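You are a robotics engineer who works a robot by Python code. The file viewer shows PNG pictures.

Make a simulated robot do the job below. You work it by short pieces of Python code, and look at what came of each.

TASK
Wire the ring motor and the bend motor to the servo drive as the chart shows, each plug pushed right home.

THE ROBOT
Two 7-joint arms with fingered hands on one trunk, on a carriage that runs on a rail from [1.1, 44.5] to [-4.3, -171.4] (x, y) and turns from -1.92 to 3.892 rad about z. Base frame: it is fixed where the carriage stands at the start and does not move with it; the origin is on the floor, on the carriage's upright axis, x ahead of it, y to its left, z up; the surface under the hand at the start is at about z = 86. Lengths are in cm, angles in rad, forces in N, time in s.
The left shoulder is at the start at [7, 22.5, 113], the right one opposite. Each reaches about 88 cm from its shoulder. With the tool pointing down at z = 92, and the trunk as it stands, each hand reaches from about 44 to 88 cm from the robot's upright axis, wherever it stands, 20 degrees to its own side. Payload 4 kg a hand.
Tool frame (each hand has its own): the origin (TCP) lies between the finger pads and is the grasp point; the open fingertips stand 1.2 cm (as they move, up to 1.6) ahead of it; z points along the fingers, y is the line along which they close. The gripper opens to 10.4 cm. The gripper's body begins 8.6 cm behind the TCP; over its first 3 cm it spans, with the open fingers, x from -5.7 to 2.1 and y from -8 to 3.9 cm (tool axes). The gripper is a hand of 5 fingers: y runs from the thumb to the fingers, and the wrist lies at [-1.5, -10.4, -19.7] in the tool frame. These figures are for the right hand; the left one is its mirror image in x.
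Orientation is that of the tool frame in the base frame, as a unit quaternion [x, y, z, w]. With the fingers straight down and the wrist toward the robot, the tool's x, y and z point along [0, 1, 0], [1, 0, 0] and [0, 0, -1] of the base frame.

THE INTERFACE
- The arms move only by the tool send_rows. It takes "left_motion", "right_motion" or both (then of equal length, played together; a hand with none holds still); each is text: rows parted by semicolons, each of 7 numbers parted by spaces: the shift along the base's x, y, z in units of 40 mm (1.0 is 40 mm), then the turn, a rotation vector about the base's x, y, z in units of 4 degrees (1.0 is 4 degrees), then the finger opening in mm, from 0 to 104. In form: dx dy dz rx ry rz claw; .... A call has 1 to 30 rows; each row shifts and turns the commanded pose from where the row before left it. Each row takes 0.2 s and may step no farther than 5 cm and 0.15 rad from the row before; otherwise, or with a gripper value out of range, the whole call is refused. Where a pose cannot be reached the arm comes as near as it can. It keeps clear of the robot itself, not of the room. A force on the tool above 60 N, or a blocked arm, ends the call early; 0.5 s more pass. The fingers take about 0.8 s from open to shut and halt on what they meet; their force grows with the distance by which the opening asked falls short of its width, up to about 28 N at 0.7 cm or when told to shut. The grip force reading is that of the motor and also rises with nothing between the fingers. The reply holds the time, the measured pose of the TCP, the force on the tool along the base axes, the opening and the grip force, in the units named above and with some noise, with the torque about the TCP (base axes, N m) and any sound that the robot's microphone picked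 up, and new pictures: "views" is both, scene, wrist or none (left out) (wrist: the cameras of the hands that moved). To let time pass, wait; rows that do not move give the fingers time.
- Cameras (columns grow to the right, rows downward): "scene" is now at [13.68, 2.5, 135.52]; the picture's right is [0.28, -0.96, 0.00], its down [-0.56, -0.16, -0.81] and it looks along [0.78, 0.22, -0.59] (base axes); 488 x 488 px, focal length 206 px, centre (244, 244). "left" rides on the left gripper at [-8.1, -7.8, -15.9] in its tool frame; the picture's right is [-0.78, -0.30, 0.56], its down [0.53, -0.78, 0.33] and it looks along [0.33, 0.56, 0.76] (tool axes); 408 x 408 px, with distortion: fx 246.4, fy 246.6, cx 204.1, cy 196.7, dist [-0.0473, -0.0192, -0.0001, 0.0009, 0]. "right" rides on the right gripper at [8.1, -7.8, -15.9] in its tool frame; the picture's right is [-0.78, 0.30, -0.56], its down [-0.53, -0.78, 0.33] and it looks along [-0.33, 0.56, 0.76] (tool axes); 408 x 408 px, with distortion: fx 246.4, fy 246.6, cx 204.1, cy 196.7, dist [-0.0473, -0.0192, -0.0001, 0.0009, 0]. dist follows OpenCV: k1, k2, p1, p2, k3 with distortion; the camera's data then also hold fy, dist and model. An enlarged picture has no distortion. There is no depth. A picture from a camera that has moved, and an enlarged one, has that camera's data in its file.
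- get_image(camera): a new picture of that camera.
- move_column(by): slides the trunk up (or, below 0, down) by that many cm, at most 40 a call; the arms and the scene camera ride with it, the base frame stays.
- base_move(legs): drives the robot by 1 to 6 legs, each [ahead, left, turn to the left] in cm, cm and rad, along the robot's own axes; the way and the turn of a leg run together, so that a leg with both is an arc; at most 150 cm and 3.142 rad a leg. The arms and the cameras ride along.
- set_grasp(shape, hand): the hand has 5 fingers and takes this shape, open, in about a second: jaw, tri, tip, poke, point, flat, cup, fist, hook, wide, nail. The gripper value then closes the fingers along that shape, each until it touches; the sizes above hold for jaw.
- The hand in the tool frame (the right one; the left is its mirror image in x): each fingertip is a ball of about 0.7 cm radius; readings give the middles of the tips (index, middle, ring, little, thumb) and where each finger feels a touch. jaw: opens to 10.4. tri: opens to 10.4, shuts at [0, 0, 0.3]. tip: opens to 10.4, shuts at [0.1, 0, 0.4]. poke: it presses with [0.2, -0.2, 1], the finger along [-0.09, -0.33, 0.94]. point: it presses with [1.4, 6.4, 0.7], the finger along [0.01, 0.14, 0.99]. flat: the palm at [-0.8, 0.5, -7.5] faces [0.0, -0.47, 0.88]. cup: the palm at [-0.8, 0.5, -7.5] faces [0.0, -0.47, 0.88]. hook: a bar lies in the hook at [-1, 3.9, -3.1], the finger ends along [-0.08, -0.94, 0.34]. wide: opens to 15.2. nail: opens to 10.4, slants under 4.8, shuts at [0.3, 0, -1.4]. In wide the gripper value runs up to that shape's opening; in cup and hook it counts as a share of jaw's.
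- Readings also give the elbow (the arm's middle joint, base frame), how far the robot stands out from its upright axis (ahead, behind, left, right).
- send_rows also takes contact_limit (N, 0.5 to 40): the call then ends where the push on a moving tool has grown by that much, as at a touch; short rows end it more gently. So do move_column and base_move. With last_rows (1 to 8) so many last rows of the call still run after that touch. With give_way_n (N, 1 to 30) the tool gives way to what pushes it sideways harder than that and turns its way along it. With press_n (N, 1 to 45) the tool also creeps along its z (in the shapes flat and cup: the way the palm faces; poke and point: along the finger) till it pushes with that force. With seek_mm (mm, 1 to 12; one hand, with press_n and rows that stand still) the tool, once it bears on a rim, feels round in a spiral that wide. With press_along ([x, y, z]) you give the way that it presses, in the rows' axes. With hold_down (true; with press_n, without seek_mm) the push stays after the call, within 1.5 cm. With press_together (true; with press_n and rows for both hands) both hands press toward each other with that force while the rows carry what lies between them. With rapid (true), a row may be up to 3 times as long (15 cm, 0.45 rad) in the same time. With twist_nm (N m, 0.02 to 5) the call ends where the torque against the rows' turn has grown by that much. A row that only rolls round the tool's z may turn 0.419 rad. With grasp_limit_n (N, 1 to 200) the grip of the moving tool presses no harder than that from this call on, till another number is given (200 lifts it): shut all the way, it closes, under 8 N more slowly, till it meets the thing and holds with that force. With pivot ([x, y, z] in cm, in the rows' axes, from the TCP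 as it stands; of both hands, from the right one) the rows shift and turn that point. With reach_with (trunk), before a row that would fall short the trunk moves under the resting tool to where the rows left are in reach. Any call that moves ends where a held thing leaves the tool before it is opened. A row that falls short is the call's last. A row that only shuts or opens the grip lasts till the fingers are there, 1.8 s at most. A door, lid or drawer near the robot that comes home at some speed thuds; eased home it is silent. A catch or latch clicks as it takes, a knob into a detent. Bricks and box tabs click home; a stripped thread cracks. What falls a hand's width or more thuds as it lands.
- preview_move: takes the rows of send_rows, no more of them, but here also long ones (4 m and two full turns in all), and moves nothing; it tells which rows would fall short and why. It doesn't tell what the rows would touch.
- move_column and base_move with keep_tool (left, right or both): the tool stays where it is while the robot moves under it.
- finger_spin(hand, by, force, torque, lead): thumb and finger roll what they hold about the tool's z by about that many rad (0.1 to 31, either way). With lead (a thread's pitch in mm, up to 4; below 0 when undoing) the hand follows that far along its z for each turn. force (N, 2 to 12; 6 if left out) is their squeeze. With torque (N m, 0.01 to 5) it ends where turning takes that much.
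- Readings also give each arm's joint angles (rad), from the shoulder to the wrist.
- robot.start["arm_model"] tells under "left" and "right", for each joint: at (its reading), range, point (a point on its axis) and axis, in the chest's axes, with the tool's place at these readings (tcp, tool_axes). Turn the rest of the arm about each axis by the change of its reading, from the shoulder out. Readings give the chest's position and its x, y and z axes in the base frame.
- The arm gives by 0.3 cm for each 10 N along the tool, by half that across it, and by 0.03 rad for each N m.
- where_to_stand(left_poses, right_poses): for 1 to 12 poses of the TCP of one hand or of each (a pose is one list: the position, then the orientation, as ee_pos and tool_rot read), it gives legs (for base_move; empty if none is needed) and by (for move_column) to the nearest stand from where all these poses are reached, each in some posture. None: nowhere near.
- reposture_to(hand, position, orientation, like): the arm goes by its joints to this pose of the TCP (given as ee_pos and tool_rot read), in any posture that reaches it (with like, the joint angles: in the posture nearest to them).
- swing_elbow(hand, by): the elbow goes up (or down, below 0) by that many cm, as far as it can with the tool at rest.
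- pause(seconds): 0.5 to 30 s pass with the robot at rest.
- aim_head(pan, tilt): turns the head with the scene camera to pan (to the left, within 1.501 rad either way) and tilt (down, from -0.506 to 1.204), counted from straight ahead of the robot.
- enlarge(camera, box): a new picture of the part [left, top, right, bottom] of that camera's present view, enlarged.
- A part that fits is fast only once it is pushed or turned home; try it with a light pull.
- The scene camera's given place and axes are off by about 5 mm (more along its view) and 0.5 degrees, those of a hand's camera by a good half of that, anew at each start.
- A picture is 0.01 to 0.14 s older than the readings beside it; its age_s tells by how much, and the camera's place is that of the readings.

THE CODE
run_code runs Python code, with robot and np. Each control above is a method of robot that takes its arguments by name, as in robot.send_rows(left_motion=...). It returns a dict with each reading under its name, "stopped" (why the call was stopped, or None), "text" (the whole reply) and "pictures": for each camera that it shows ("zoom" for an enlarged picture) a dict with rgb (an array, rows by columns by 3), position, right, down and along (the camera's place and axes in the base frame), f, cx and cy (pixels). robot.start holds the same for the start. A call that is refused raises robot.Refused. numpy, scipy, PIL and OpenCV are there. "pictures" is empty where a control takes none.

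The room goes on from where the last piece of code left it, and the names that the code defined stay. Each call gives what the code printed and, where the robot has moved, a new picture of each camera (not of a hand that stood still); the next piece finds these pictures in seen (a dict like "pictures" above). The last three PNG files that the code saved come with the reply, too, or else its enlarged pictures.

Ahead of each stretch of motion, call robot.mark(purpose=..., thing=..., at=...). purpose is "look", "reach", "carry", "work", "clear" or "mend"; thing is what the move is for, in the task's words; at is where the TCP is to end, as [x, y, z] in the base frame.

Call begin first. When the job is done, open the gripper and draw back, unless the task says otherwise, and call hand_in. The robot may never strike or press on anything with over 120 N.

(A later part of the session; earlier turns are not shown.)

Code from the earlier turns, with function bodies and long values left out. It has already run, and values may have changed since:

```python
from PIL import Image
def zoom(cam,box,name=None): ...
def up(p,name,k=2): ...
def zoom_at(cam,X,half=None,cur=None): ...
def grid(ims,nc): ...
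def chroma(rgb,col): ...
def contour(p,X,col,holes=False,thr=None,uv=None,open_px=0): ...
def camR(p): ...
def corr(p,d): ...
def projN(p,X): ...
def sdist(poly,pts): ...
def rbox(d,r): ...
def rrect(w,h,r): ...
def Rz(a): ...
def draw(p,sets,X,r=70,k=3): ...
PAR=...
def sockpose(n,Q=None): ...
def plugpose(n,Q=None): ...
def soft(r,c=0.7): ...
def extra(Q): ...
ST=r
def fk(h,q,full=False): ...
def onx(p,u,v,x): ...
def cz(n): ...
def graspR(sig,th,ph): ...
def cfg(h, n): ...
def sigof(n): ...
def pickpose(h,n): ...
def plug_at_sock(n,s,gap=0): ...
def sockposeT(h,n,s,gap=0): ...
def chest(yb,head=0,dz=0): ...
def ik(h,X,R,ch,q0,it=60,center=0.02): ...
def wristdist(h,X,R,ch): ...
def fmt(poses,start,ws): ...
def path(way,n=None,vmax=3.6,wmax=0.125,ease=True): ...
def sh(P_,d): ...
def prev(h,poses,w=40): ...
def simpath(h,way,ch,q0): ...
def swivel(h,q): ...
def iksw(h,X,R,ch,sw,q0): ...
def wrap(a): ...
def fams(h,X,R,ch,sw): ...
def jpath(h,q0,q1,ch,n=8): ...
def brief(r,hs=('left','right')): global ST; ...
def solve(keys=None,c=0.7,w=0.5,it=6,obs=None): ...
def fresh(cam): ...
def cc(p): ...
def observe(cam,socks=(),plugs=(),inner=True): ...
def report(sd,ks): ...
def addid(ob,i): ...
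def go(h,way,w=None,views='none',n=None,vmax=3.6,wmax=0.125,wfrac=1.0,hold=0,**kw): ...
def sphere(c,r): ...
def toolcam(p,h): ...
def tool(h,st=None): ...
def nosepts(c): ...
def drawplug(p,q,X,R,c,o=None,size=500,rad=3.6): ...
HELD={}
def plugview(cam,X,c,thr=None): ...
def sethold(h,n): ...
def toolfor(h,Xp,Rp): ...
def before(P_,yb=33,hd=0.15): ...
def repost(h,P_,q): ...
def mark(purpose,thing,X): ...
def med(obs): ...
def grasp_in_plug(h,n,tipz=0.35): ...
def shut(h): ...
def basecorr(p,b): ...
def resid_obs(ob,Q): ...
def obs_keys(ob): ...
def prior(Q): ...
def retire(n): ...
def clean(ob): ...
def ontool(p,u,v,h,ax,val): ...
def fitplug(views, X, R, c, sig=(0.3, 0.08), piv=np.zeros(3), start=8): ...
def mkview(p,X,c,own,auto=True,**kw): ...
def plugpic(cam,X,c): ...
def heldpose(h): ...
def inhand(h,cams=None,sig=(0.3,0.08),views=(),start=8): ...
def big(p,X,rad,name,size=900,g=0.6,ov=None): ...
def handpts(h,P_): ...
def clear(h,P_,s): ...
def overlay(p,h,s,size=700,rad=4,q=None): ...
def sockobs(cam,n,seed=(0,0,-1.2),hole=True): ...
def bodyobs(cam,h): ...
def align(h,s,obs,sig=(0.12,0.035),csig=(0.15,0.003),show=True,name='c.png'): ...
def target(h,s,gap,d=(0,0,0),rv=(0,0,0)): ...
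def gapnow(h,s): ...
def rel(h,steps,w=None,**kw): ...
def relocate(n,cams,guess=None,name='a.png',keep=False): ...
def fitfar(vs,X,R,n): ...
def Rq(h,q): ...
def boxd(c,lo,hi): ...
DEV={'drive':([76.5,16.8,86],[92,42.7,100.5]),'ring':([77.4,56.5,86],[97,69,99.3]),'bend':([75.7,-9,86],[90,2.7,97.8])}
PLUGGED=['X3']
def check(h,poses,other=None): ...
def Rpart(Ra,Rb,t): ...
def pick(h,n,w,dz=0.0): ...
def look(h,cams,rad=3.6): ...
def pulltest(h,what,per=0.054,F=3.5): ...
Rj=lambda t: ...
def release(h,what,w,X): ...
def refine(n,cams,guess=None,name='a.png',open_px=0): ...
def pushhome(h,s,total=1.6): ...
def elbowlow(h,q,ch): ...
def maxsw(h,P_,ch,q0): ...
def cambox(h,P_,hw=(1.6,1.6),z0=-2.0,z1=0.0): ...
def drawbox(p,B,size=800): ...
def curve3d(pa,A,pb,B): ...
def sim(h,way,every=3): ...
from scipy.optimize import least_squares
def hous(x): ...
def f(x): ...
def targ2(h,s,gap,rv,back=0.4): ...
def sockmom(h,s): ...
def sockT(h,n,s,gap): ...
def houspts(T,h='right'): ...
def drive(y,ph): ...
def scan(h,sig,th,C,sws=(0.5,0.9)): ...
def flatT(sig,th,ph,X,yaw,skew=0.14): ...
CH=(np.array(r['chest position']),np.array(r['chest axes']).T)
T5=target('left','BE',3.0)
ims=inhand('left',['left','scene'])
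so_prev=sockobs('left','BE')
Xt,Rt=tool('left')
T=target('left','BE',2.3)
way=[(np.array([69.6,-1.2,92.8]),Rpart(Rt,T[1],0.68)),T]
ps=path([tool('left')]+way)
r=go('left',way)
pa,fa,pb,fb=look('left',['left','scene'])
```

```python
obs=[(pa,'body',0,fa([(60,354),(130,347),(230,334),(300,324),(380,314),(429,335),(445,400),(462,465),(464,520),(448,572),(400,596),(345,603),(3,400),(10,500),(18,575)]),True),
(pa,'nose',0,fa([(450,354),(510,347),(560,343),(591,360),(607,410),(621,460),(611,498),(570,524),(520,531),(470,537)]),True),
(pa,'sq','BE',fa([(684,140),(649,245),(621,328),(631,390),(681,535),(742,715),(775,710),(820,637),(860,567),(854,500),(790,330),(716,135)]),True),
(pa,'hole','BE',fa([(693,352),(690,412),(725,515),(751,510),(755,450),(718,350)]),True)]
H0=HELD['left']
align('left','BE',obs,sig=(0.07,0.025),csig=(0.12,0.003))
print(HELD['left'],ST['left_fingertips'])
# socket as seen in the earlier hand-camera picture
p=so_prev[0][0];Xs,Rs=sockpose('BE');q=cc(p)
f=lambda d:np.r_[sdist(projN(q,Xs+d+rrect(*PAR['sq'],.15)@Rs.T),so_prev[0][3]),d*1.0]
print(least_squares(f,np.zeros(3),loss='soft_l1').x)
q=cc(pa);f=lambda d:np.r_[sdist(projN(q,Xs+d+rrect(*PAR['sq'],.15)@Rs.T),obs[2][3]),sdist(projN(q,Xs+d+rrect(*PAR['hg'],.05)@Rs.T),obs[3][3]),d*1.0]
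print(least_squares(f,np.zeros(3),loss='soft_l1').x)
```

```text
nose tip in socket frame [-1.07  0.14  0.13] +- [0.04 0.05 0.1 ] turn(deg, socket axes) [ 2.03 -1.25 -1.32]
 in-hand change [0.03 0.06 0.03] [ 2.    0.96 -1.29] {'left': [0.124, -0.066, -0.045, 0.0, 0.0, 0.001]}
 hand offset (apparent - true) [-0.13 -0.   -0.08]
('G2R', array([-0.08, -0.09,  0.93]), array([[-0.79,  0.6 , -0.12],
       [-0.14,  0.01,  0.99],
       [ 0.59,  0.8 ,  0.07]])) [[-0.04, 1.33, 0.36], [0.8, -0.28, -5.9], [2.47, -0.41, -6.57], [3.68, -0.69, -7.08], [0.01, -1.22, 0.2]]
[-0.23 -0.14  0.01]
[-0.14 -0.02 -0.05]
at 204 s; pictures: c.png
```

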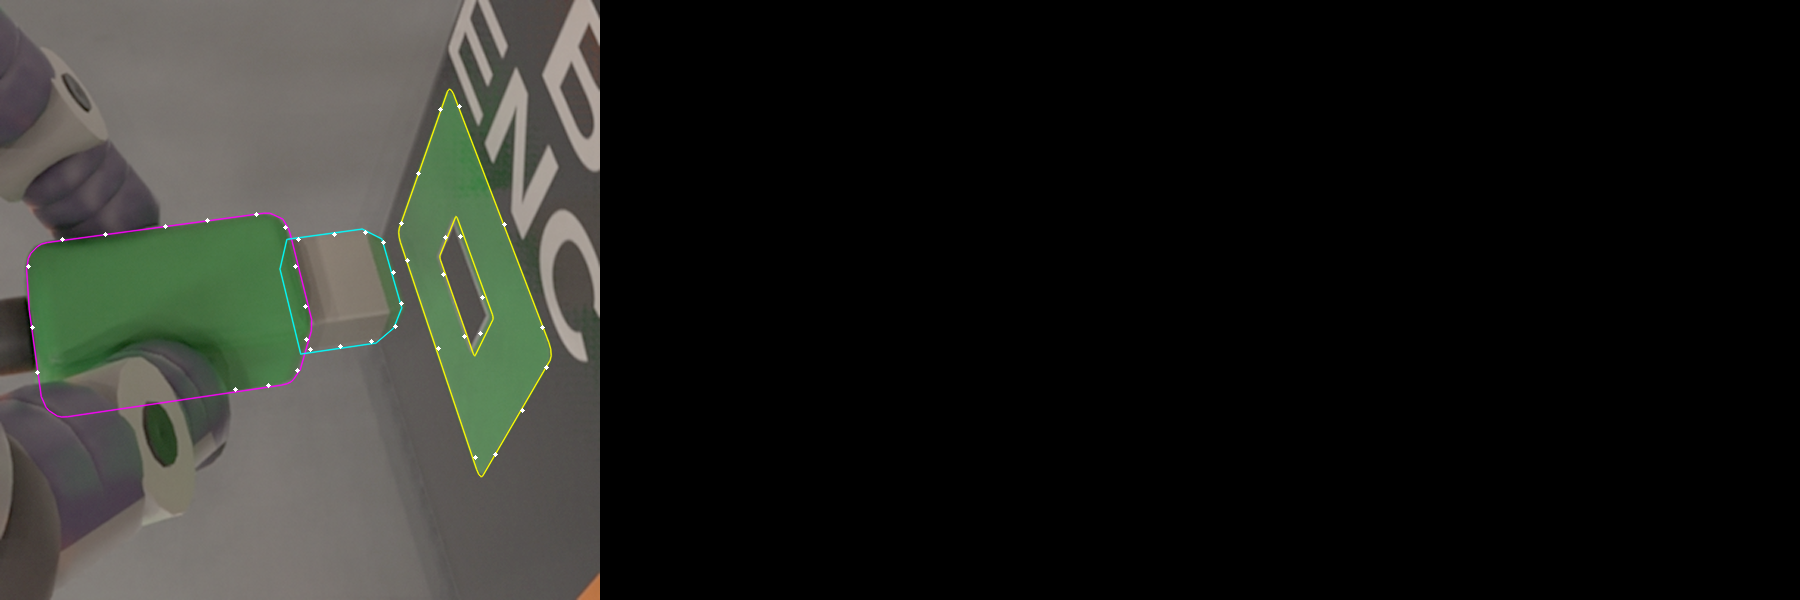

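```python
rv=np.deg2rad([1,0,-1])
way=[target('left','BE',1.6,rv=rv),target('left','BE',0.35,rv=rv)]
prev('left',path([tool('left')]+way,n=7),0)
mark('work','push green plug into BEND ENC',target('left','BE',0)[0])
r=go('left',way,n=7,contact_limit=8,hold=2);gapnow('left','BE');sockmom('left','BE')
pa,fa=look('left',['left'])
```

```text
left every row is in reach
left fingertips at the last pose, as now bent (base frame): [[73.4, 0.9, 91.4], [69.1, -1.2, 95.8], [67.4, -1.5, 95.4], [66.2, -1.8, 95.1], [73.5, -1.7, 91.4]]
t 205.6 stopped: None | robot [0.09, 2.66, -0.246] chest [0.02, 2.49, 118.6] out [73.3, 26.6, 65.1, 194.0]
  left pos [73.06, -0.53, 91.68] F [-3.6, 0.3, -0.3] T [0.01, 0.02, 0.05] w 1.67 grip 28.0 q [1.148, 0.021, -1.098, 0.899, 0.108, -1.943, 2.7] elbow [42.69, 13.69, 105.68]
    tips [-0.04, 1.33, 0.36] [0.01, -1.22, 0.2]
  * left_mean force [-4.05, -0.41, -0.27]
  * left_touch [[0.04, 1.03, 0.24], None, None, None, [-0.16, -0.87, 0.24]]
  * right_mean force [-0.23, 0.24, -0.14]
  * left joints allow a turn about the tool's z of [3.142, -0.524]
  rows 9 err [-0.17 -0.05 -0.02] [-0.003, -0.004, 0.003]
  nose tip (in, left, up) [ 0.69 -0.05 -0.  ]
  F [-4.05 -0.41 -0.27] moment at nose [ 0.01 -0.02  0.07]
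at 206 s; pictures: scene, left, a.png
```

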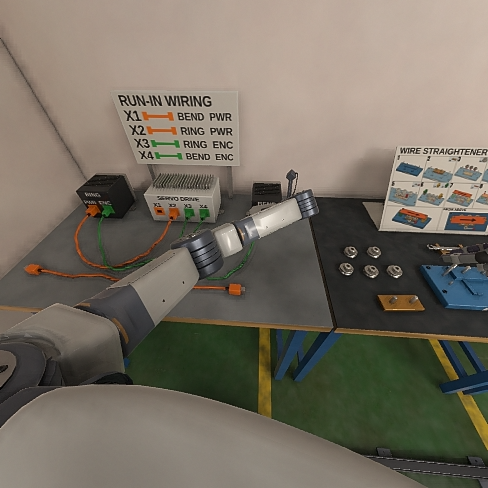

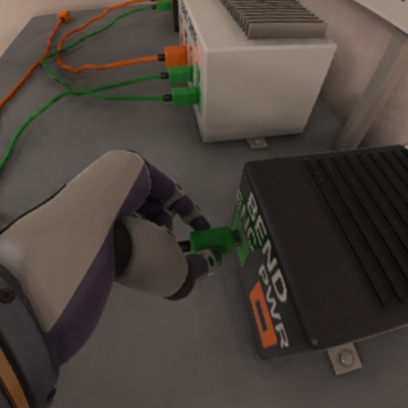

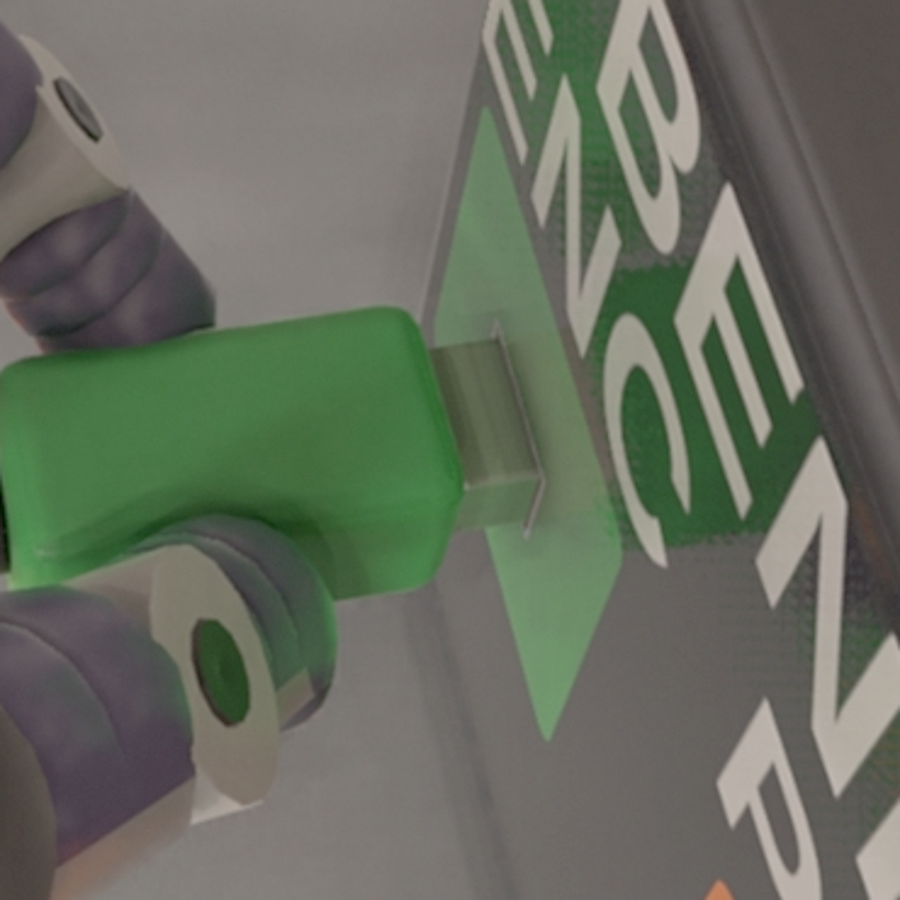

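```python
r=pushhome('left','BE',1.7);sockmom('left','BE')
pa,fa=look('left',['left'])
```

```text
t 207.6 stopped: None | robot [0.09, 2.66, -0.246] chest [-0.12, 2.58, 118.68] out [73.9, 26.6, 65.1, 194.0]
  left pos [74.2, -0.52, 91.81] F [-18.2, 1.9, -0.6] T [0.0, 0.01, 0.17] w 1.72 grip 28.4 q [1.175, -0.014, -1.091, 0.792, 0.108, -1.888, 2.683] elbow [42.74, 12.59, 106.26]
    tips [0.01, 1.54, 0.26] [0.51, -1.05, 0.13]
  * left_mean force [-18.32, 1.23, -0.14]
  * left_touch [[0.06, 1.1, 0.35], None, None, None, [0.33, -0.57, 0.08]]
  * right_mean force [-0.16, 0.04, -0.17]
  * left joints allow a turn about the tool's z of [3.142, -0.524]
  * heard snap
  nose tip (in, left, up) [ 1.77 -0.08 -0.02]
  F [-18.32   1.23  -0.14] moment at nose [-0.01 -0.12  0.14]
at 208 s; pictures: scene, left, a.png
```

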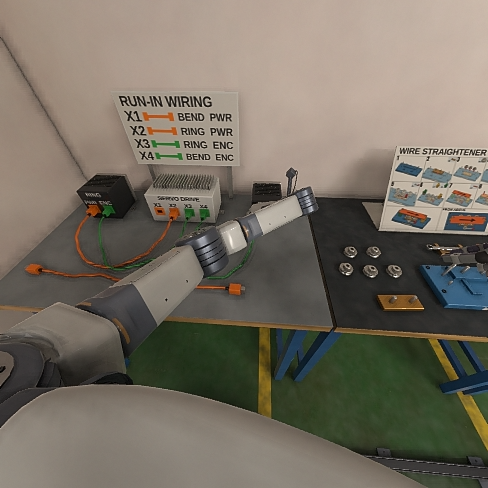

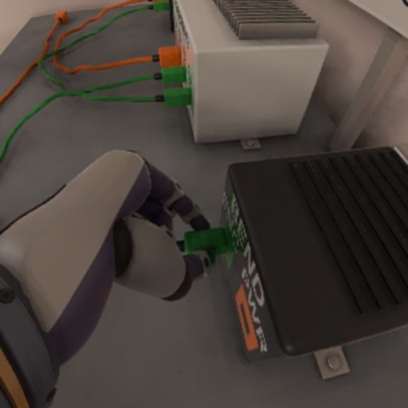

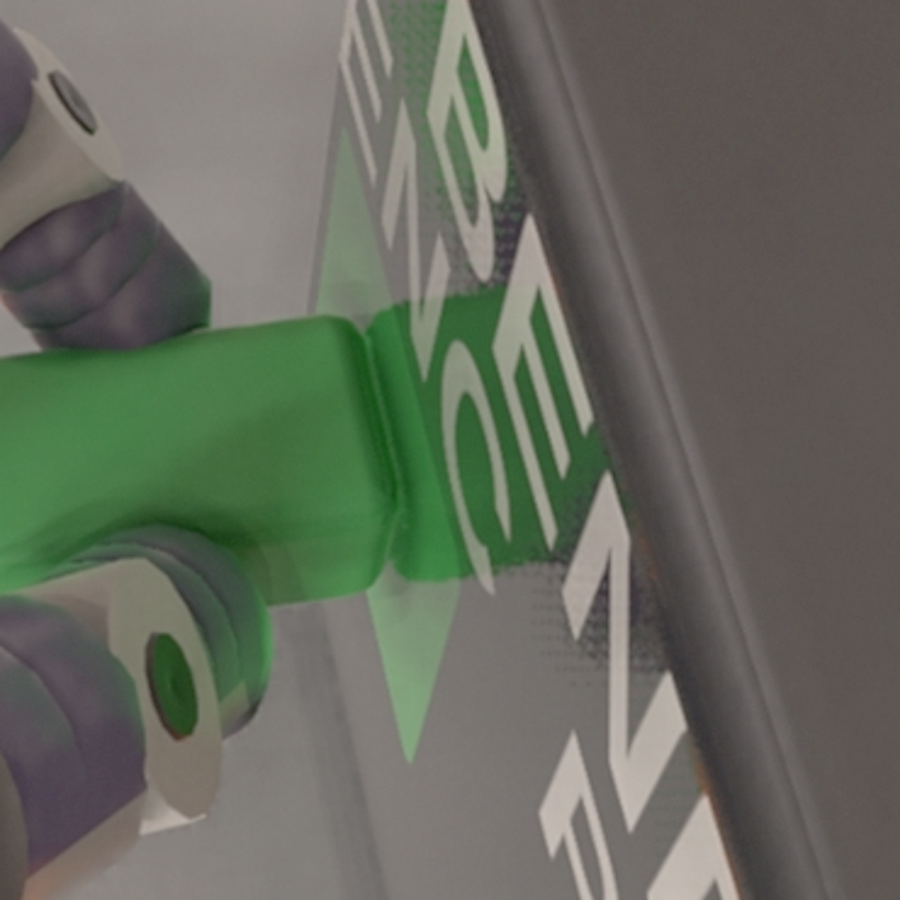

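```python
r=pulltest('left','green plug in BEND ENC',per=0.056);sockmom('left','BE')
pa,fa=look('left',['left'])
```

```text
t 209.1 stopped: None | robot [0.09, 2.66, -0.246] chest [0.14, 2.53, 118.72] out [73.9, 26.6, 65.1, 194.0]
  left pos [73.81, -0.53, 91.61] F [3.8, -0.3, 0.6] T [0.01, -0.03, -0.02] w 1.72 grip 27.9 q [1.157, 0.007, -1.091, 0.853, 0.098, -1.913, 2.691] elbow [42.6, 13.41, 105.74]
    tips [-0.15, 1.39, 0.26] [0.27, -1.21, 0.12]
  * left_mean force [2.98, -0.17, 0.48]
  * left_touch [[-0.12, 1.14, 0.27], None, None, None, [0.1, -0.69, 0.07]]
  * right_mean force [-0.14, 0.03, 0.0]
  * left joints allow a turn about the tool's z of [3.142, -0.524]
  F [ 2.98 -0.17  0.48] moment at nose [ 0.01 -0.   -0.02]
at 209 s; pictures: scene, right, left, a.png
```

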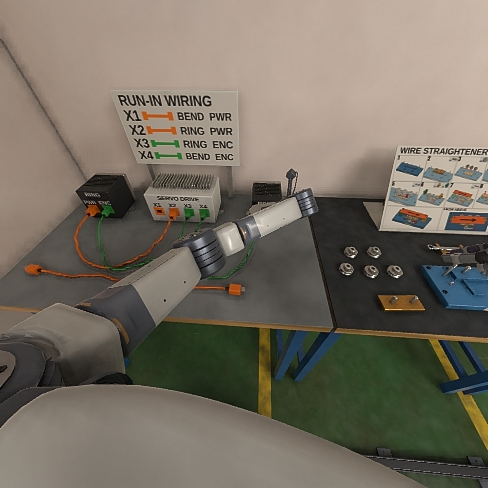

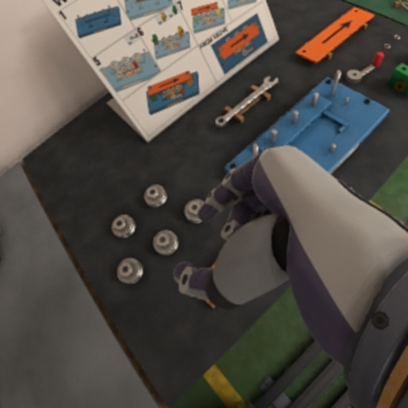

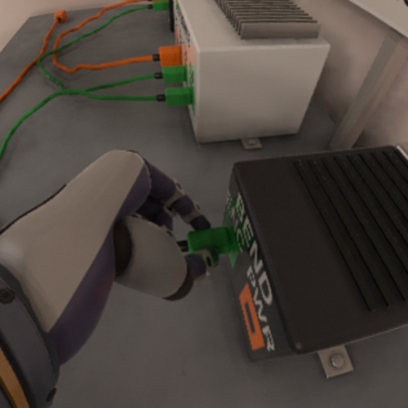

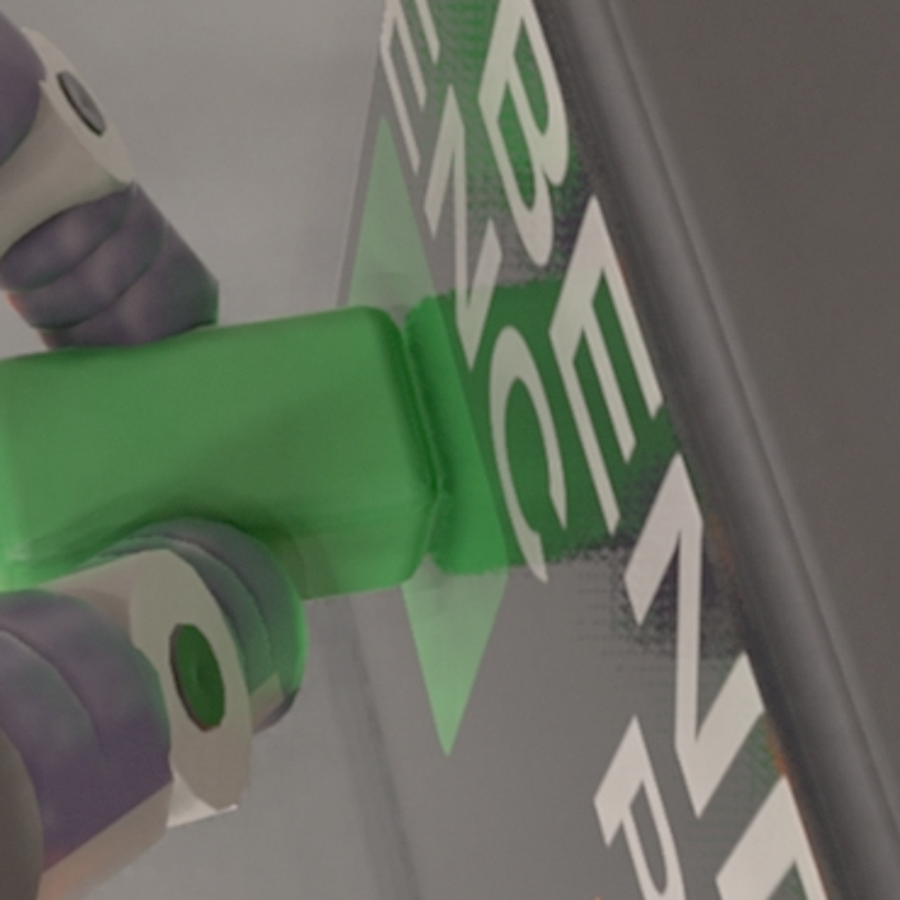

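```python
PLUGGED.append('BE')
fresh('scene');retire('O2R');refine('O2R',['scene'],name='o2r.png')
def pickT(n,th,ph,skew,sig=None,dz=0.1):
    sig=sig or sigof(n);X,R=plugpose(n)
    Rg=Rz(sig*np.deg2rad(skew))@graspR(sig,np.deg2rad(th),np.deg2rad(ph));t=np.array([-0.45,0,0.1+dz])-Rg[:,2]*0.35;return X+R@t,R@Rg
for th,ph,sk_ in[(36,8,0),(38,6,6),(40,6,6),(40,8,0)]:
    T=pickT('O2R',th,ph,sk_);c,r_=handpts('left',T);X,R=plugpose('O2R');loc=(c-X)@R
    print(th,ph,sk_,'table',np.round(c[:,2]-r_-86,1));print('    dist to cable axis',np.round(np.hypot(loc[:,1],loc[:,2])-r_,1),loc[9])
    Xs,Rs=plug_at_sock('O2R','X1',-0.6);T2=(Xs+Rs@R.T@(T[0]-X),Rs@R.T@T[1]);P=houspts(T2,'left');print('    housing',round(boxd(P,*map(np.array,DEV['ring'])).min(),1),P.min(0),P.max(0),wristdist('left',*T2,CH));check('left',[T2])
pk=pickT('O2R',40,6,6);Xt,Rt=tool('left');pre=sh(pk,[0,0,3.4])
way=[(Xt+[-1.3,0,3.2],Rt),(np.array([67.,1.5,99]),Rpart(Rt,pk[1],0.25)),(np.array([54.,5,99]),Rpart(Rt,pk[1],0.75)),(pk[0]+[0.7,0,7],pk[1]),pre]
sim('left',way);ps=path([tool('left')]+way);print(len(ps));check('left',ps);prev('left',ps+[pk],38)
```

```text
O2R [45.19  6.49 -1.65] sd [0.1  0.11] 1.033658118053675 inl 0.81 slack [0.   0.01]
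36 8 0 table [ 0.8  2.4  4.7  8.2  3.6  3.1  7.1  2.6  5.8  1.8  2.6  4.6  0.3  1.6 17.6]
    dist to cable axis [ 0.6  2.   4.1  7.2  2.8  2.   6.1  1.7  4.8  0.6  2.2  3.4  0.5  2.2 19.5] [-7.14  0.12  1.41]
    housing 2.7 [ 71.89  55.27 100.01] [ 75.02  58.59 103.69] 61.33816258496304
{'table': (1.7, 'row', 0, 'pt', 2), 'drive': (0.0, 'row', 0, 'pt', 12), 'ring': (3.0, 'row', 0, 'pt', 14), 'bend': (35.2, 'row', 0, 'pt', 12), 'X3': (10.3, 'row', 0, 'pt', 12), 'X3cab': (11.0, 'row', 0, 'pt', 12), 'X2': (4.0, 'row', 0, 'pt', 12), 'X2cab': (5.2, 'row', 0, 'pt', 12), 'RP': (10.4, 'row', 0, 'pt', 14), 'RPcab': (11.2, 'row', 0, 'pt', 15), 'RE': (8.4, 'row', 0, 'pt', 14), 'REcab': (7.8, 'row', 0, 'pt', 15), 'X4': (16.3, 'row', 0, 'pt', 12), 'X4cab': (17.0, 'row', 0, 'pt', 12), 'BE': (37.2, 'row', 0, 'pt', 12), 'BEcab': (37.9, 'row', 0, 'pt', 12)}
38 6 6 table [ 0.7  2.3  4.5  8.   3.4  3.   6.8  2.4  5.5  1.5  2.4  4.2  0.3  1.7 17.8]
    dist to cable axis [ 0.6  1.9  4.   7.   2.6  1.9  5.8  1.4  4.4  0.4  2.4  3.1  0.5  2.3 19.5] [-7.17 -0.42  1.17]
    housing 2.4 [72.25 55.51 99.81] [ 75.16  58.73 103.33] 61.66433649457717
{'table': (1.8, 'row', 0, 'pt', 2), 'drive': (-0.1, 'row', 0, 'pt', 12), 'ring': (2.6, 'row', 0, 'pt', 14), 'bend': (35.2, 'row', 0, 'pt', 12), 'X3': (10.3, 'row', 0, 'pt', 12), 'X3cab': (11.1, 'row', 0, 'pt', 12), 'X2': (4.0, 'row', 0, 'pt', 12), 'X2cab': (5.3, 'row', 0, 'pt', 12), 'RP': (10.1, 'row', 0, 'pt', 14), 'RPcab': (11.2, 'row', 0, 'pt', 14), 'RE': (8.1, 'row', 0, 'pt', 14), 'REcab': (8.3, 'row', 0, 'pt', 15), 'X4': (16.3, 'row', 0, 'pt', 12), 'X4cab': (17.0, 'row', 0, 'pt', 12), 'BE': (37.3, 'row', 0, 'pt', 12), 'BEcab': (37.9, 'row', 0, 'pt', 12)}
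40 6 6 table [ 0.7  2.2  4.5  7.8  3.3  2.9  6.6  2.3  5.3  1.3  2.2  3.9  0.3  1.6 17.7]
    dist to cable axis [ 0.6  1.9  3.9  6.8  2.5  1.9  5.6  1.2  4.2  0.2  2.3  2.7  0.5  2.2 19.5] [-7.2  -0.42  0.94]
    housing 3.0 [71.62 55.37 99.88] [ 74.53  58.64 103.4 ] 61.02594145408083
{'table': (1.8, 'row', 0, 'pt', 2), 'drive': (-0.1, 'row', 0, 'pt', 12), 'ring': (3.2, 'row', 0, 'pt', 14), 'bend': (35.2, 'row', 0, 'pt', 12), 'X3': (10.3, 'row', 0, 'pt', 12), 'X3cab': (11.1, 'row', 0, 'pt', 12), 'X2': (4.0, 'row', 0, 'pt', 12), 'X2cab': (5.3, 'row', 0, 'pt', 12), 'RP': (10.2, 'row', 0, 'pt', 14), 'RPcab': (11.3, 'row', 0, 'pt', 14), 'RE': (8.2, 'row', 0, 'pt', 14), 'REcab': (8.6, 'row', 0, 'pt', 15), 'X4': (16.3, 'row', 0, 'pt', 12), 'X4cab': (17.0, 'row', 0, 'pt', 12), 'BE': (37.3, 'row', 0, 'pt', 12), 'BEcab': (37.9, 'row', 0, 'pt', 12)}
40 8 0 table [ 0.7  2.3  4.5  7.9  3.4  2.9  6.7  2.3  5.3  1.3  2.1  3.9  0.3  1.6 17.4]
    dist to cable axis [ 0.6  2.   4.   6.9  2.7  1.8  5.7  1.4  4.3  0.2  1.9  2.8  0.5  2.2 19.3] [-7.21  0.12  0.94]
    housing 3.8 [ 70.64  55.11 100.01] [ 73.78  58.38 103.69] 60.10849880725926
{'table': (1.7, 'row', 0, 'pt', 2), 'drive': (0.0, 'row', 0, 'pt', 12), 'ring': (4.1, 'row', 0, 'pt', 14), 'bend': (35.2, 'row', 0, 'pt', 12), 'X3': (10.3, 'row', 0, 'pt', 12), 'X3cab': (11.0, 'row', 0, 'pt', 12), 'X2': (4.0, 'row', 0, 'pt', 12), 'X2cab': (5.2, 'row', 0, 'pt', 12), 'RP': (10.7, 'row', 0, 'pt', 14), 'RPcab': (11.6, 'row', 0, 'pt', 14), 'RE': (8.6, 'row', 0, 'pt', 14), 'REcab': (8.4, 'row', 0, 'pt', 15), 'X4': (16.3, 'row', 0, 'pt', 12), 'X4cab': (17.0, 'row', 0, 'pt', 12), 'BE': (37.2, 'row', 0, 'pt', 12), 'BEcab': (37.9, 'row', 0, 'pt', 12)}
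2 [71. -0. 96.] [ 1.13  0.12 -1.05  1.2   0.06 -2.01  2.58] 2.81 elbow [ 43.  18. 105.] wrist [ 58. -10. 111.]
5 [66.  2. 99.] [ 1.04  0.37 -1.06  1.74  0.11 -2.01  2.4 ] 2.37 elbow [ 43.  26. 103.] wrist [ 49.  -3. 113.]
8 [60.  3. 99.] [ 0.91  0.59 -1.01  2.1   0.16 -1.89  2.24] 0.0 elbow [ 40.  34. 102.] wrist [ 43.   4. 113.]
11 [54.  5. 99.] [ 0.77  0.83 -0.93  2.38  0.26 -1.62  2.08] 0.0 elbow [ 35.  42. 102.] wrist [ 38.  12. 113.]
14 [47.  7. 96.] [ 0.51  1.17 -0.9   2.51  0.25 -1.14  1.99] 2.82 elbow [ 28.  51. 106.] wrist [ 33.  19. 109.]
17 [45.  7. 91.] [ 0.35  1.17 -0.92  2.5   0.09 -0.99  2.  ] 0.0 elbow [ 26.  51. 105.] wrist [ 32.  20. 104.]
18
{'table': (3.7, 'row', 17, 'pt', 12), 'drive': (14.2, 'row', 0, 'pt', 2), 'ring': (49.1, 'row', 12, 'pt', 11), 'bend': (1.0, 'row', 0, 'pt', 12), 'X3': (22.9, 'row', 0, 'pt', 2), 'X3cab': (20.8, 'row', 10, 'pt', 11), 'X2': (28.5, 'row', 0, 'pt', 2), 'X2cab': (24.7, 'row', 17, 'pt', 11), 'RP': (54.8, 'row', 15, 'pt', 11), 'RPcab': (51.9, 'row', 17, 'pt', 15), 'RE': (50.0, 'row', 17, 'pt', 11), 'REcab': (46.7, 'row', 17, 'pt', 11), 'X4': (17.1, 'row', 0, 'pt', 2), 'X4cab': (16.6, 'row', 8, 'pt', 7), 'BE': (-0.0, 'row', 0, 'pt', 12), 'BEcab': (1.0, 'row', 0, 'pt', 0)}
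left left hand would fall short: row 14, 15 (row 14: joint 4 at its end (1 is at the shoulder); short by 1.1 cm and 0.035 rad; another posture of the arm reaches the last pose; with reach_with the robot looks for a place from which the rows are in reach)
left fingertips at the last pose, as now bent (base frame): [[46.5, 6.8, 87.7], [44.0, 11.2, 91.8], [43.7, 12.9, 91.2], [43.4, 14.2, 90.8], [43.9, 6.8, 87.5]]
at 209 s; pictures: scene, o2r.png
```

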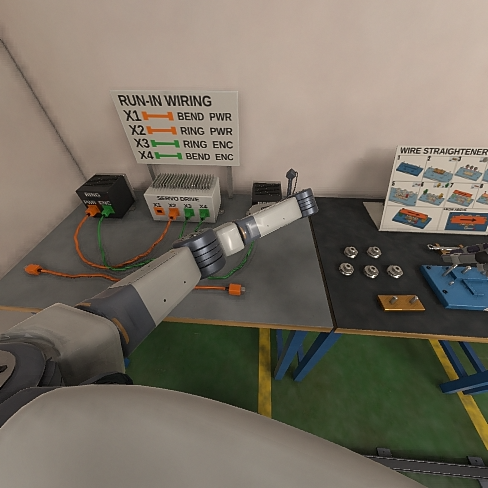

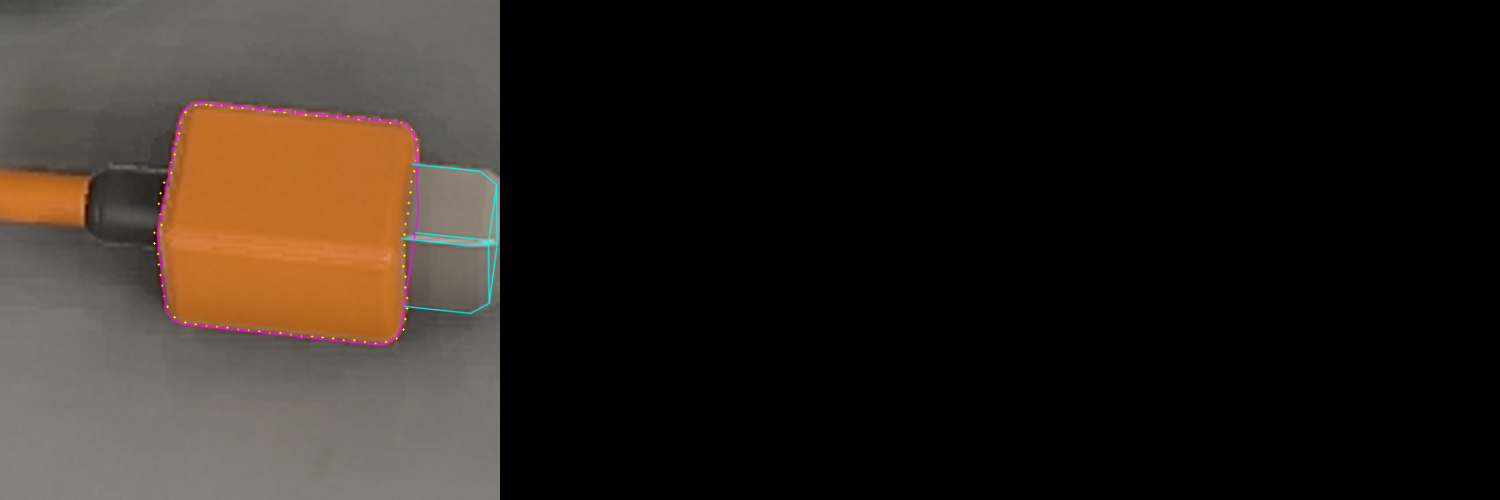

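```python
def atsock(T,n,s,gap,R=None):
    X,R0=plugpose(n);R=R0 if R is None else R;Xs,Rs=plug_at_sock(n,s,gap);return (Xs+Rs@R.T@(T[0]-X),Rs@R.T@T[1])
TL=pickT('O2R',38,6,6);TX=atsock(TL,'O2R','X1',-1.5)
TR=pickT('O2L',34,6,6);TB=atsock(TR,'O2L','BP',-1.5)
for y0,ph in[(30.6,0.3),(30,0.2),(26,0.2),(34,0.15),(30,0.1)]:
    C=(np.array([1.1-0.025*(44.5-y0),y0,118.8]),Rz(ph));print('stand',y0,ph)
    for h,nm,T in[('left','pickO',TL),('left','X1',TX),('right','O2L',TR),('right','O2L-8',sh(TR,[0,-8,0])),('right','O2L-8 up',sh(TR,[0,-12,10])),('right','BP',TB)]:
        a,b,e=fams(h,*T,C,0.9);print('   ',nm,b,round(e,2),np.round(C[0]+C[1]@fk(h,a,True)[2][3]),round(wristdist(h,*T,C),1))
```

```text
stand 30.6 0.3
    pickO [ 0.83 -0.27 -1.55  1.54  0.07 -1.15  1.84] 0.0 [27. 51. 97.] 50.1
    X1 [ 1.28 -0.21 -0.99  0.24  1.57 -1.02  2.11] 0.0 [ 34.  55. 110.] 66.0
    O2L [ 0.95 -0.29 -1.33  1.15 -0.03 -1.39  2.09] 0.0 [ 36.  30. 101.] 57.6
    O2L-8 [ 0.88 -0.05 -1.33  1.52 -0.04 -1.51  2.07] 0.0 [38. 22. 98.] 50.7
    O2L-8 up [ 0.98  0.02 -1.2   1.77  0.08 -1.73  1.95] 0.0 [ 41.  21. 100.] 44.8
    BP [ 0.55  1.   -0.09  0.89  1.6  -1.4   1.97] 0.0 [ 33. -13. 104.] 61.3
stand 30 0.2
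    pickO [ 0.83 -0.17 -1.52  1.63  0.05 -1.21  1.88] 0.0 [29. 51. 96.] 48.2
    X1 [ 1.16  0.06 -0.96  0.66  1.44 -1.04  2.35] 0.0 [ 34.  60. 106.] 63.7
    O2L [ 0.96 -0.44 -1.37  0.99 -0.02 -1.3   2.07] 0.0 [ 33.  30. 102.] 60.0
    O2L-8 [ 0.9  -0.17 -1.37  1.4  -0.02 -1.44  2.05] 0.0 [36. 22. 98.] 53.1
    O2L-8 up [ 1.   -0.1  -1.24  1.66  0.09 -1.67  1.94] 0.0 [ 39.  20. 101.] 47.4
    BP [ 0.76  0.91 -0.33  0.83  1.6  -1.37  1.97] 0.0 [ 33. -13. 105.] 62.0
stand 26 0.2
    pickO [ 0.82 -0.05 -1.49  1.75  0.06 -1.21  1.84] 0.0 [28. 51. 96.] 45.5
    X1 [ 1.16  0.11 -0.93  0.64  1.48 -1.07  2.28] 0.0 [ 34.  58. 106.] 63.9
    O2L [ 1.   -0.61 -1.35  0.68 -0.02 -1.17  2.08] 0.0 [ 30.  31. 105.] 63.6
    O2L-8 [ 0.93 -0.3  -1.37  1.21 -0.02 -1.38  2.06] 0.0 [ 35.  22. 100.] 56.6
    O2L-8 up [ 1.03 -0.21 -1.25  1.5   0.08 -1.62  1.95] 0.0 [ 38.  20. 102.] 50.9
    BP [ 0.71  0.88 -0.32  0.97  1.57 -1.33  2.09] 0.0 [ 33. -17. 103.] 60.3
stand 34 0.15
    pickO [ 0.84 -0.24 -1.52  1.54  0.03 -1.22  1.92] 0.0 [30. 51. 97.] 50.3
    X1 [ 1.12  0.1  -0.96  0.78  1.38 -1.01  2.48] 0.0 [ 35.  64. 105.] 62.6
    O2L [ 0.93 -0.36 -1.39  1.16 -0.02 -1.35  2.05] 0.0 [ 34.  30. 100.] 57.4
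    O2L-8 [ 0.88 -0.11 -1.38  1.52 -0.02 -1.46  2.02] 0.0 [36. 22. 98.] 50.7
    O2L-8 up [ 0.98 -0.05 -1.24  1.77  0.1  -1.67  1.91] 0.0 [ 39.  20. 100.] 45.0
    BP [ 0.97  0.85 -0.49  0.55  1.63 -1.41  1.81] 0.0 [ 35.  -9. 107.] 64.6
stand 30 0.1
    pickO [ 0.82 -0.08 -1.48  1.7   0.02 -1.26  1.91] 0.0 [31. 51. 96.] 46.6
    X1 [ 1.08  0.24 -0.9   0.88  1.38 -1.05  2.47] 0.0 [ 35.  63. 104.] 61.5
    O2L [ 0.96 -0.57 -1.4   0.85 -0.01 -1.21  2.05] 0.0 [ 31.  30. 103.] 61.8
    O2L-8 [ 0.9  -0.28 -1.4   1.3  -0.01 -1.38  2.03] 0.0 [34. 22. 99.] 54.9
    O2L-8 up [ 1.01 -0.2  -1.27  1.58  0.1  -1.6   1.91] 0.0 [ 37.  20. 102.] 49.3
    BP [ 0.95  0.78 -0.53  0.7   1.61 -1.35  1.93] 0.0 [ 33. -13. 106.] 63.4
at 209 s; pictures: none, as the robot has not moved
```

```python
pk=pickT('O2R',38,6,6);Xt,Rt=tool('left');pre=sh(pk,[0,0,3.2])
way=[(Xt+[-0.9,0,2.6],Rpart(Rt,pk[1],0.04)),(np.array([69.,1,96.5]),Rpart(Rt,pk[1],0.3)),(np.array([57.,4.5,97]),Rpart(Rt,pk[1],0.75)),(pk[0]+[2.6,-0.3,5.2],pk[1]),pre]
sim('left',way,every=2);ps=path([tool('left')]+way);print(len(ps));check('left',ps[1:]);prev('left',ps+[pk],38)
```

```text
1 [73. -0. 94.] [ 1.13  0.09 -1.07  1.08  0.06 -1.98  2.6 ] 0.0 elbow [ 43.  16. 105.] wrist [ 60. -11. 109.]
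3 [71.  0. 96.] [ 1.06  0.24 -1.05  1.41  0.05 -1.97  2.45] 0.0 elbow [ 43.  22. 103.] wrist [ 55.  -7. 111.]
5 [68.  1. 97.] [ 0.98  0.38 -1.02  1.69  0.06 -1.9   2.31] 0.0 elbow [ 42.  27. 102.] wrist [ 51.  -2. 111.]
7 [64.  2. 97.] [ 0.89  0.53 -0.99  1.94  0.11 -1.8   2.19] 0.0 elbow [ 40.  32. 101.] wrist [ 47.   3. 111.]
9 [60.  4. 97.] [ 0.8   0.69 -0.94  2.15  0.18 -1.66  2.07] 0.0 elbow [ 37.  38. 100.] wrist [ 43.   8. 111.]
11 [55.  5. 97.] [ 0.69  0.87 -0.89  2.32  0.27 -1.46  1.97] 0.0 elbow [ 34.  43. 102.] wrist [ 40.  13. 110.]
13 [50.  7. 94.] [ 0.52  1.08 -0.88  2.44  0.27 -1.16  1.91] 0.0 elbow [ 29.  49. 104.] wrist [ 36.  18. 108.]
15 [46.  7. 92.] [ 0.38  1.15 -0.89  2.49  0.16 -1.04  1.92] 0.0 elbow [ 27.  51. 105.] wrist [ 33.  19. 105.]
16 [45.  7. 91.] [ 0.33  1.14 -0.89  2.5   0.11 -1.04  1.94] 0.0 elbow [ 26.  51. 105.] wrist [ 32.  19. 104.]
17
{'table': (3.5, 'row', 15, 'pt', 12), 'drive': (13.9, 'row', 3, 'pt', 2), 'ring': (48.0, 'row', 10, 'pt', 11), 'bend': (1.9, 'row', 0, 'pt', 12), 'X3': (22.4, 'row', 6, 'pt', 8), 'X3cab': (18.6, 'row', 8, 'pt', 11), 'X2': (26.6, 'row', 8, 'pt', 11), 'X2cab': (22.9, 'row', 11, 'pt', 11), 'RP': (54.0, 'row', 12, 'pt', 11), 'RPcab': (51.6, 'row', 13, 'pt', 15), 'RE': (48.9, 'row', 11, 'pt', 11), 'REcab': (46.2, 'row', 12, 'pt', 11), 'X4': (17.3, 'row', 4, 'pt', 1), 'X4cab': (14.5, 'row', 7, 'pt', 9), 'BE': (1.4, 'row', 0, 'pt', 12), 'BEcab': (2.0, 'row', 0, 'pt', 12)}
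left every row is in reach
left fingertips at the last pose, as now bent (base frame): [[46.5, 6.8, 87.7], [44.0, 11.1, 91.9], [43.7, 12.8, 91.4], [43.4, 14.1, 91.1], [43.8, 6.9, 87.5]]
at 209 s; pictures: scene
```

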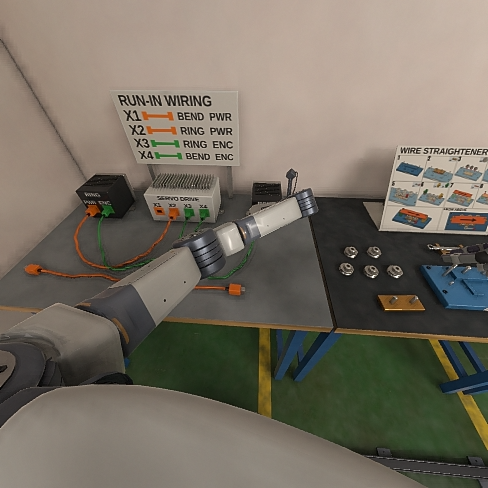

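```python
r=release('left','green plug in BEND ENC',32,Xt+[-0.9,0,2.6])
Xt,Rt=tool('left');way[0]=(Xt+[-0.9,0,2.6],way[0][1])
mark('reach','right-hand plug of the bend PWR cable (orange)',pk[0])
r=go('left',way,w=39,vmax=3.2)
print(elbowlow('left',np.array(r['left_joint angles']),CH))
fresh('left');p=fresh('scene');refine('O2R',['left','scene'],name='o2r.png')
z=zoom('scene',(0,150,330,480));up(z,'a.png',2)
z=zoom_at('scene',sockpose('BE')[0],41);up(z,'b.png',2)
```

```text
t 210.0 stopped: None | robot [0.09, 2.66, -0.246] chest [0.1, 2.52, 118.72] out [74.4, 26.6, 65.1, 194.0]
  left pos [73.81, -0.53, 91.6] F [-0.1, 0.0, -0.2] T [0.01, 0.0, 0.04] w 3.43 grip 0.0 q [1.159, 0.005, -1.091, 0.85, 0.099, -1.913, 2.69] elbow [42.62, 13.1, 105.92]
    tips [0.05, 2.39, 0.38] [0.04, -2.26, 0.14]
  * left joints allow a turn about the tool's z of [3.142, -0.524]
t 214.1 stopped: None | robot [0.09, 2.66, -0.246] chest [0.05, 2.58, 118.99] out [56.1, 26.6, 65.1, 194.0]
  left pos [45.16, 6.77, 91.02] F [-0.1, 0.4, 0.4] T [0.02, -0.02, -0.02] w 3.89 grip 0.1 q [0.684, 1.208, -1.276, 2.499, 0.058, -1.04, 2.126] elbow [29.3, 50.32, 108.52]
    tips [-0.04, 2.63, 0.44] [-0.02, -2.66, 0.28]
  * left joints allow a turn about the tool's z of [1.047, -1.396]
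  rows 17 err [ 0.07 -0.16  0.06] [0.0, -0.0, 0.003]
(array([ 29.07,  50.84, 108.34]), np.float64(100.38852105816046))
O2R [45.06  6.57 -1.64] sd [0.07 0.08] 0.6344000232322359 inl 0.60 slack [ 0.07 -0.09 -0.09  0.09]
at 214 s; pictures: scene, left, o2r.png, a.png, b.png
```

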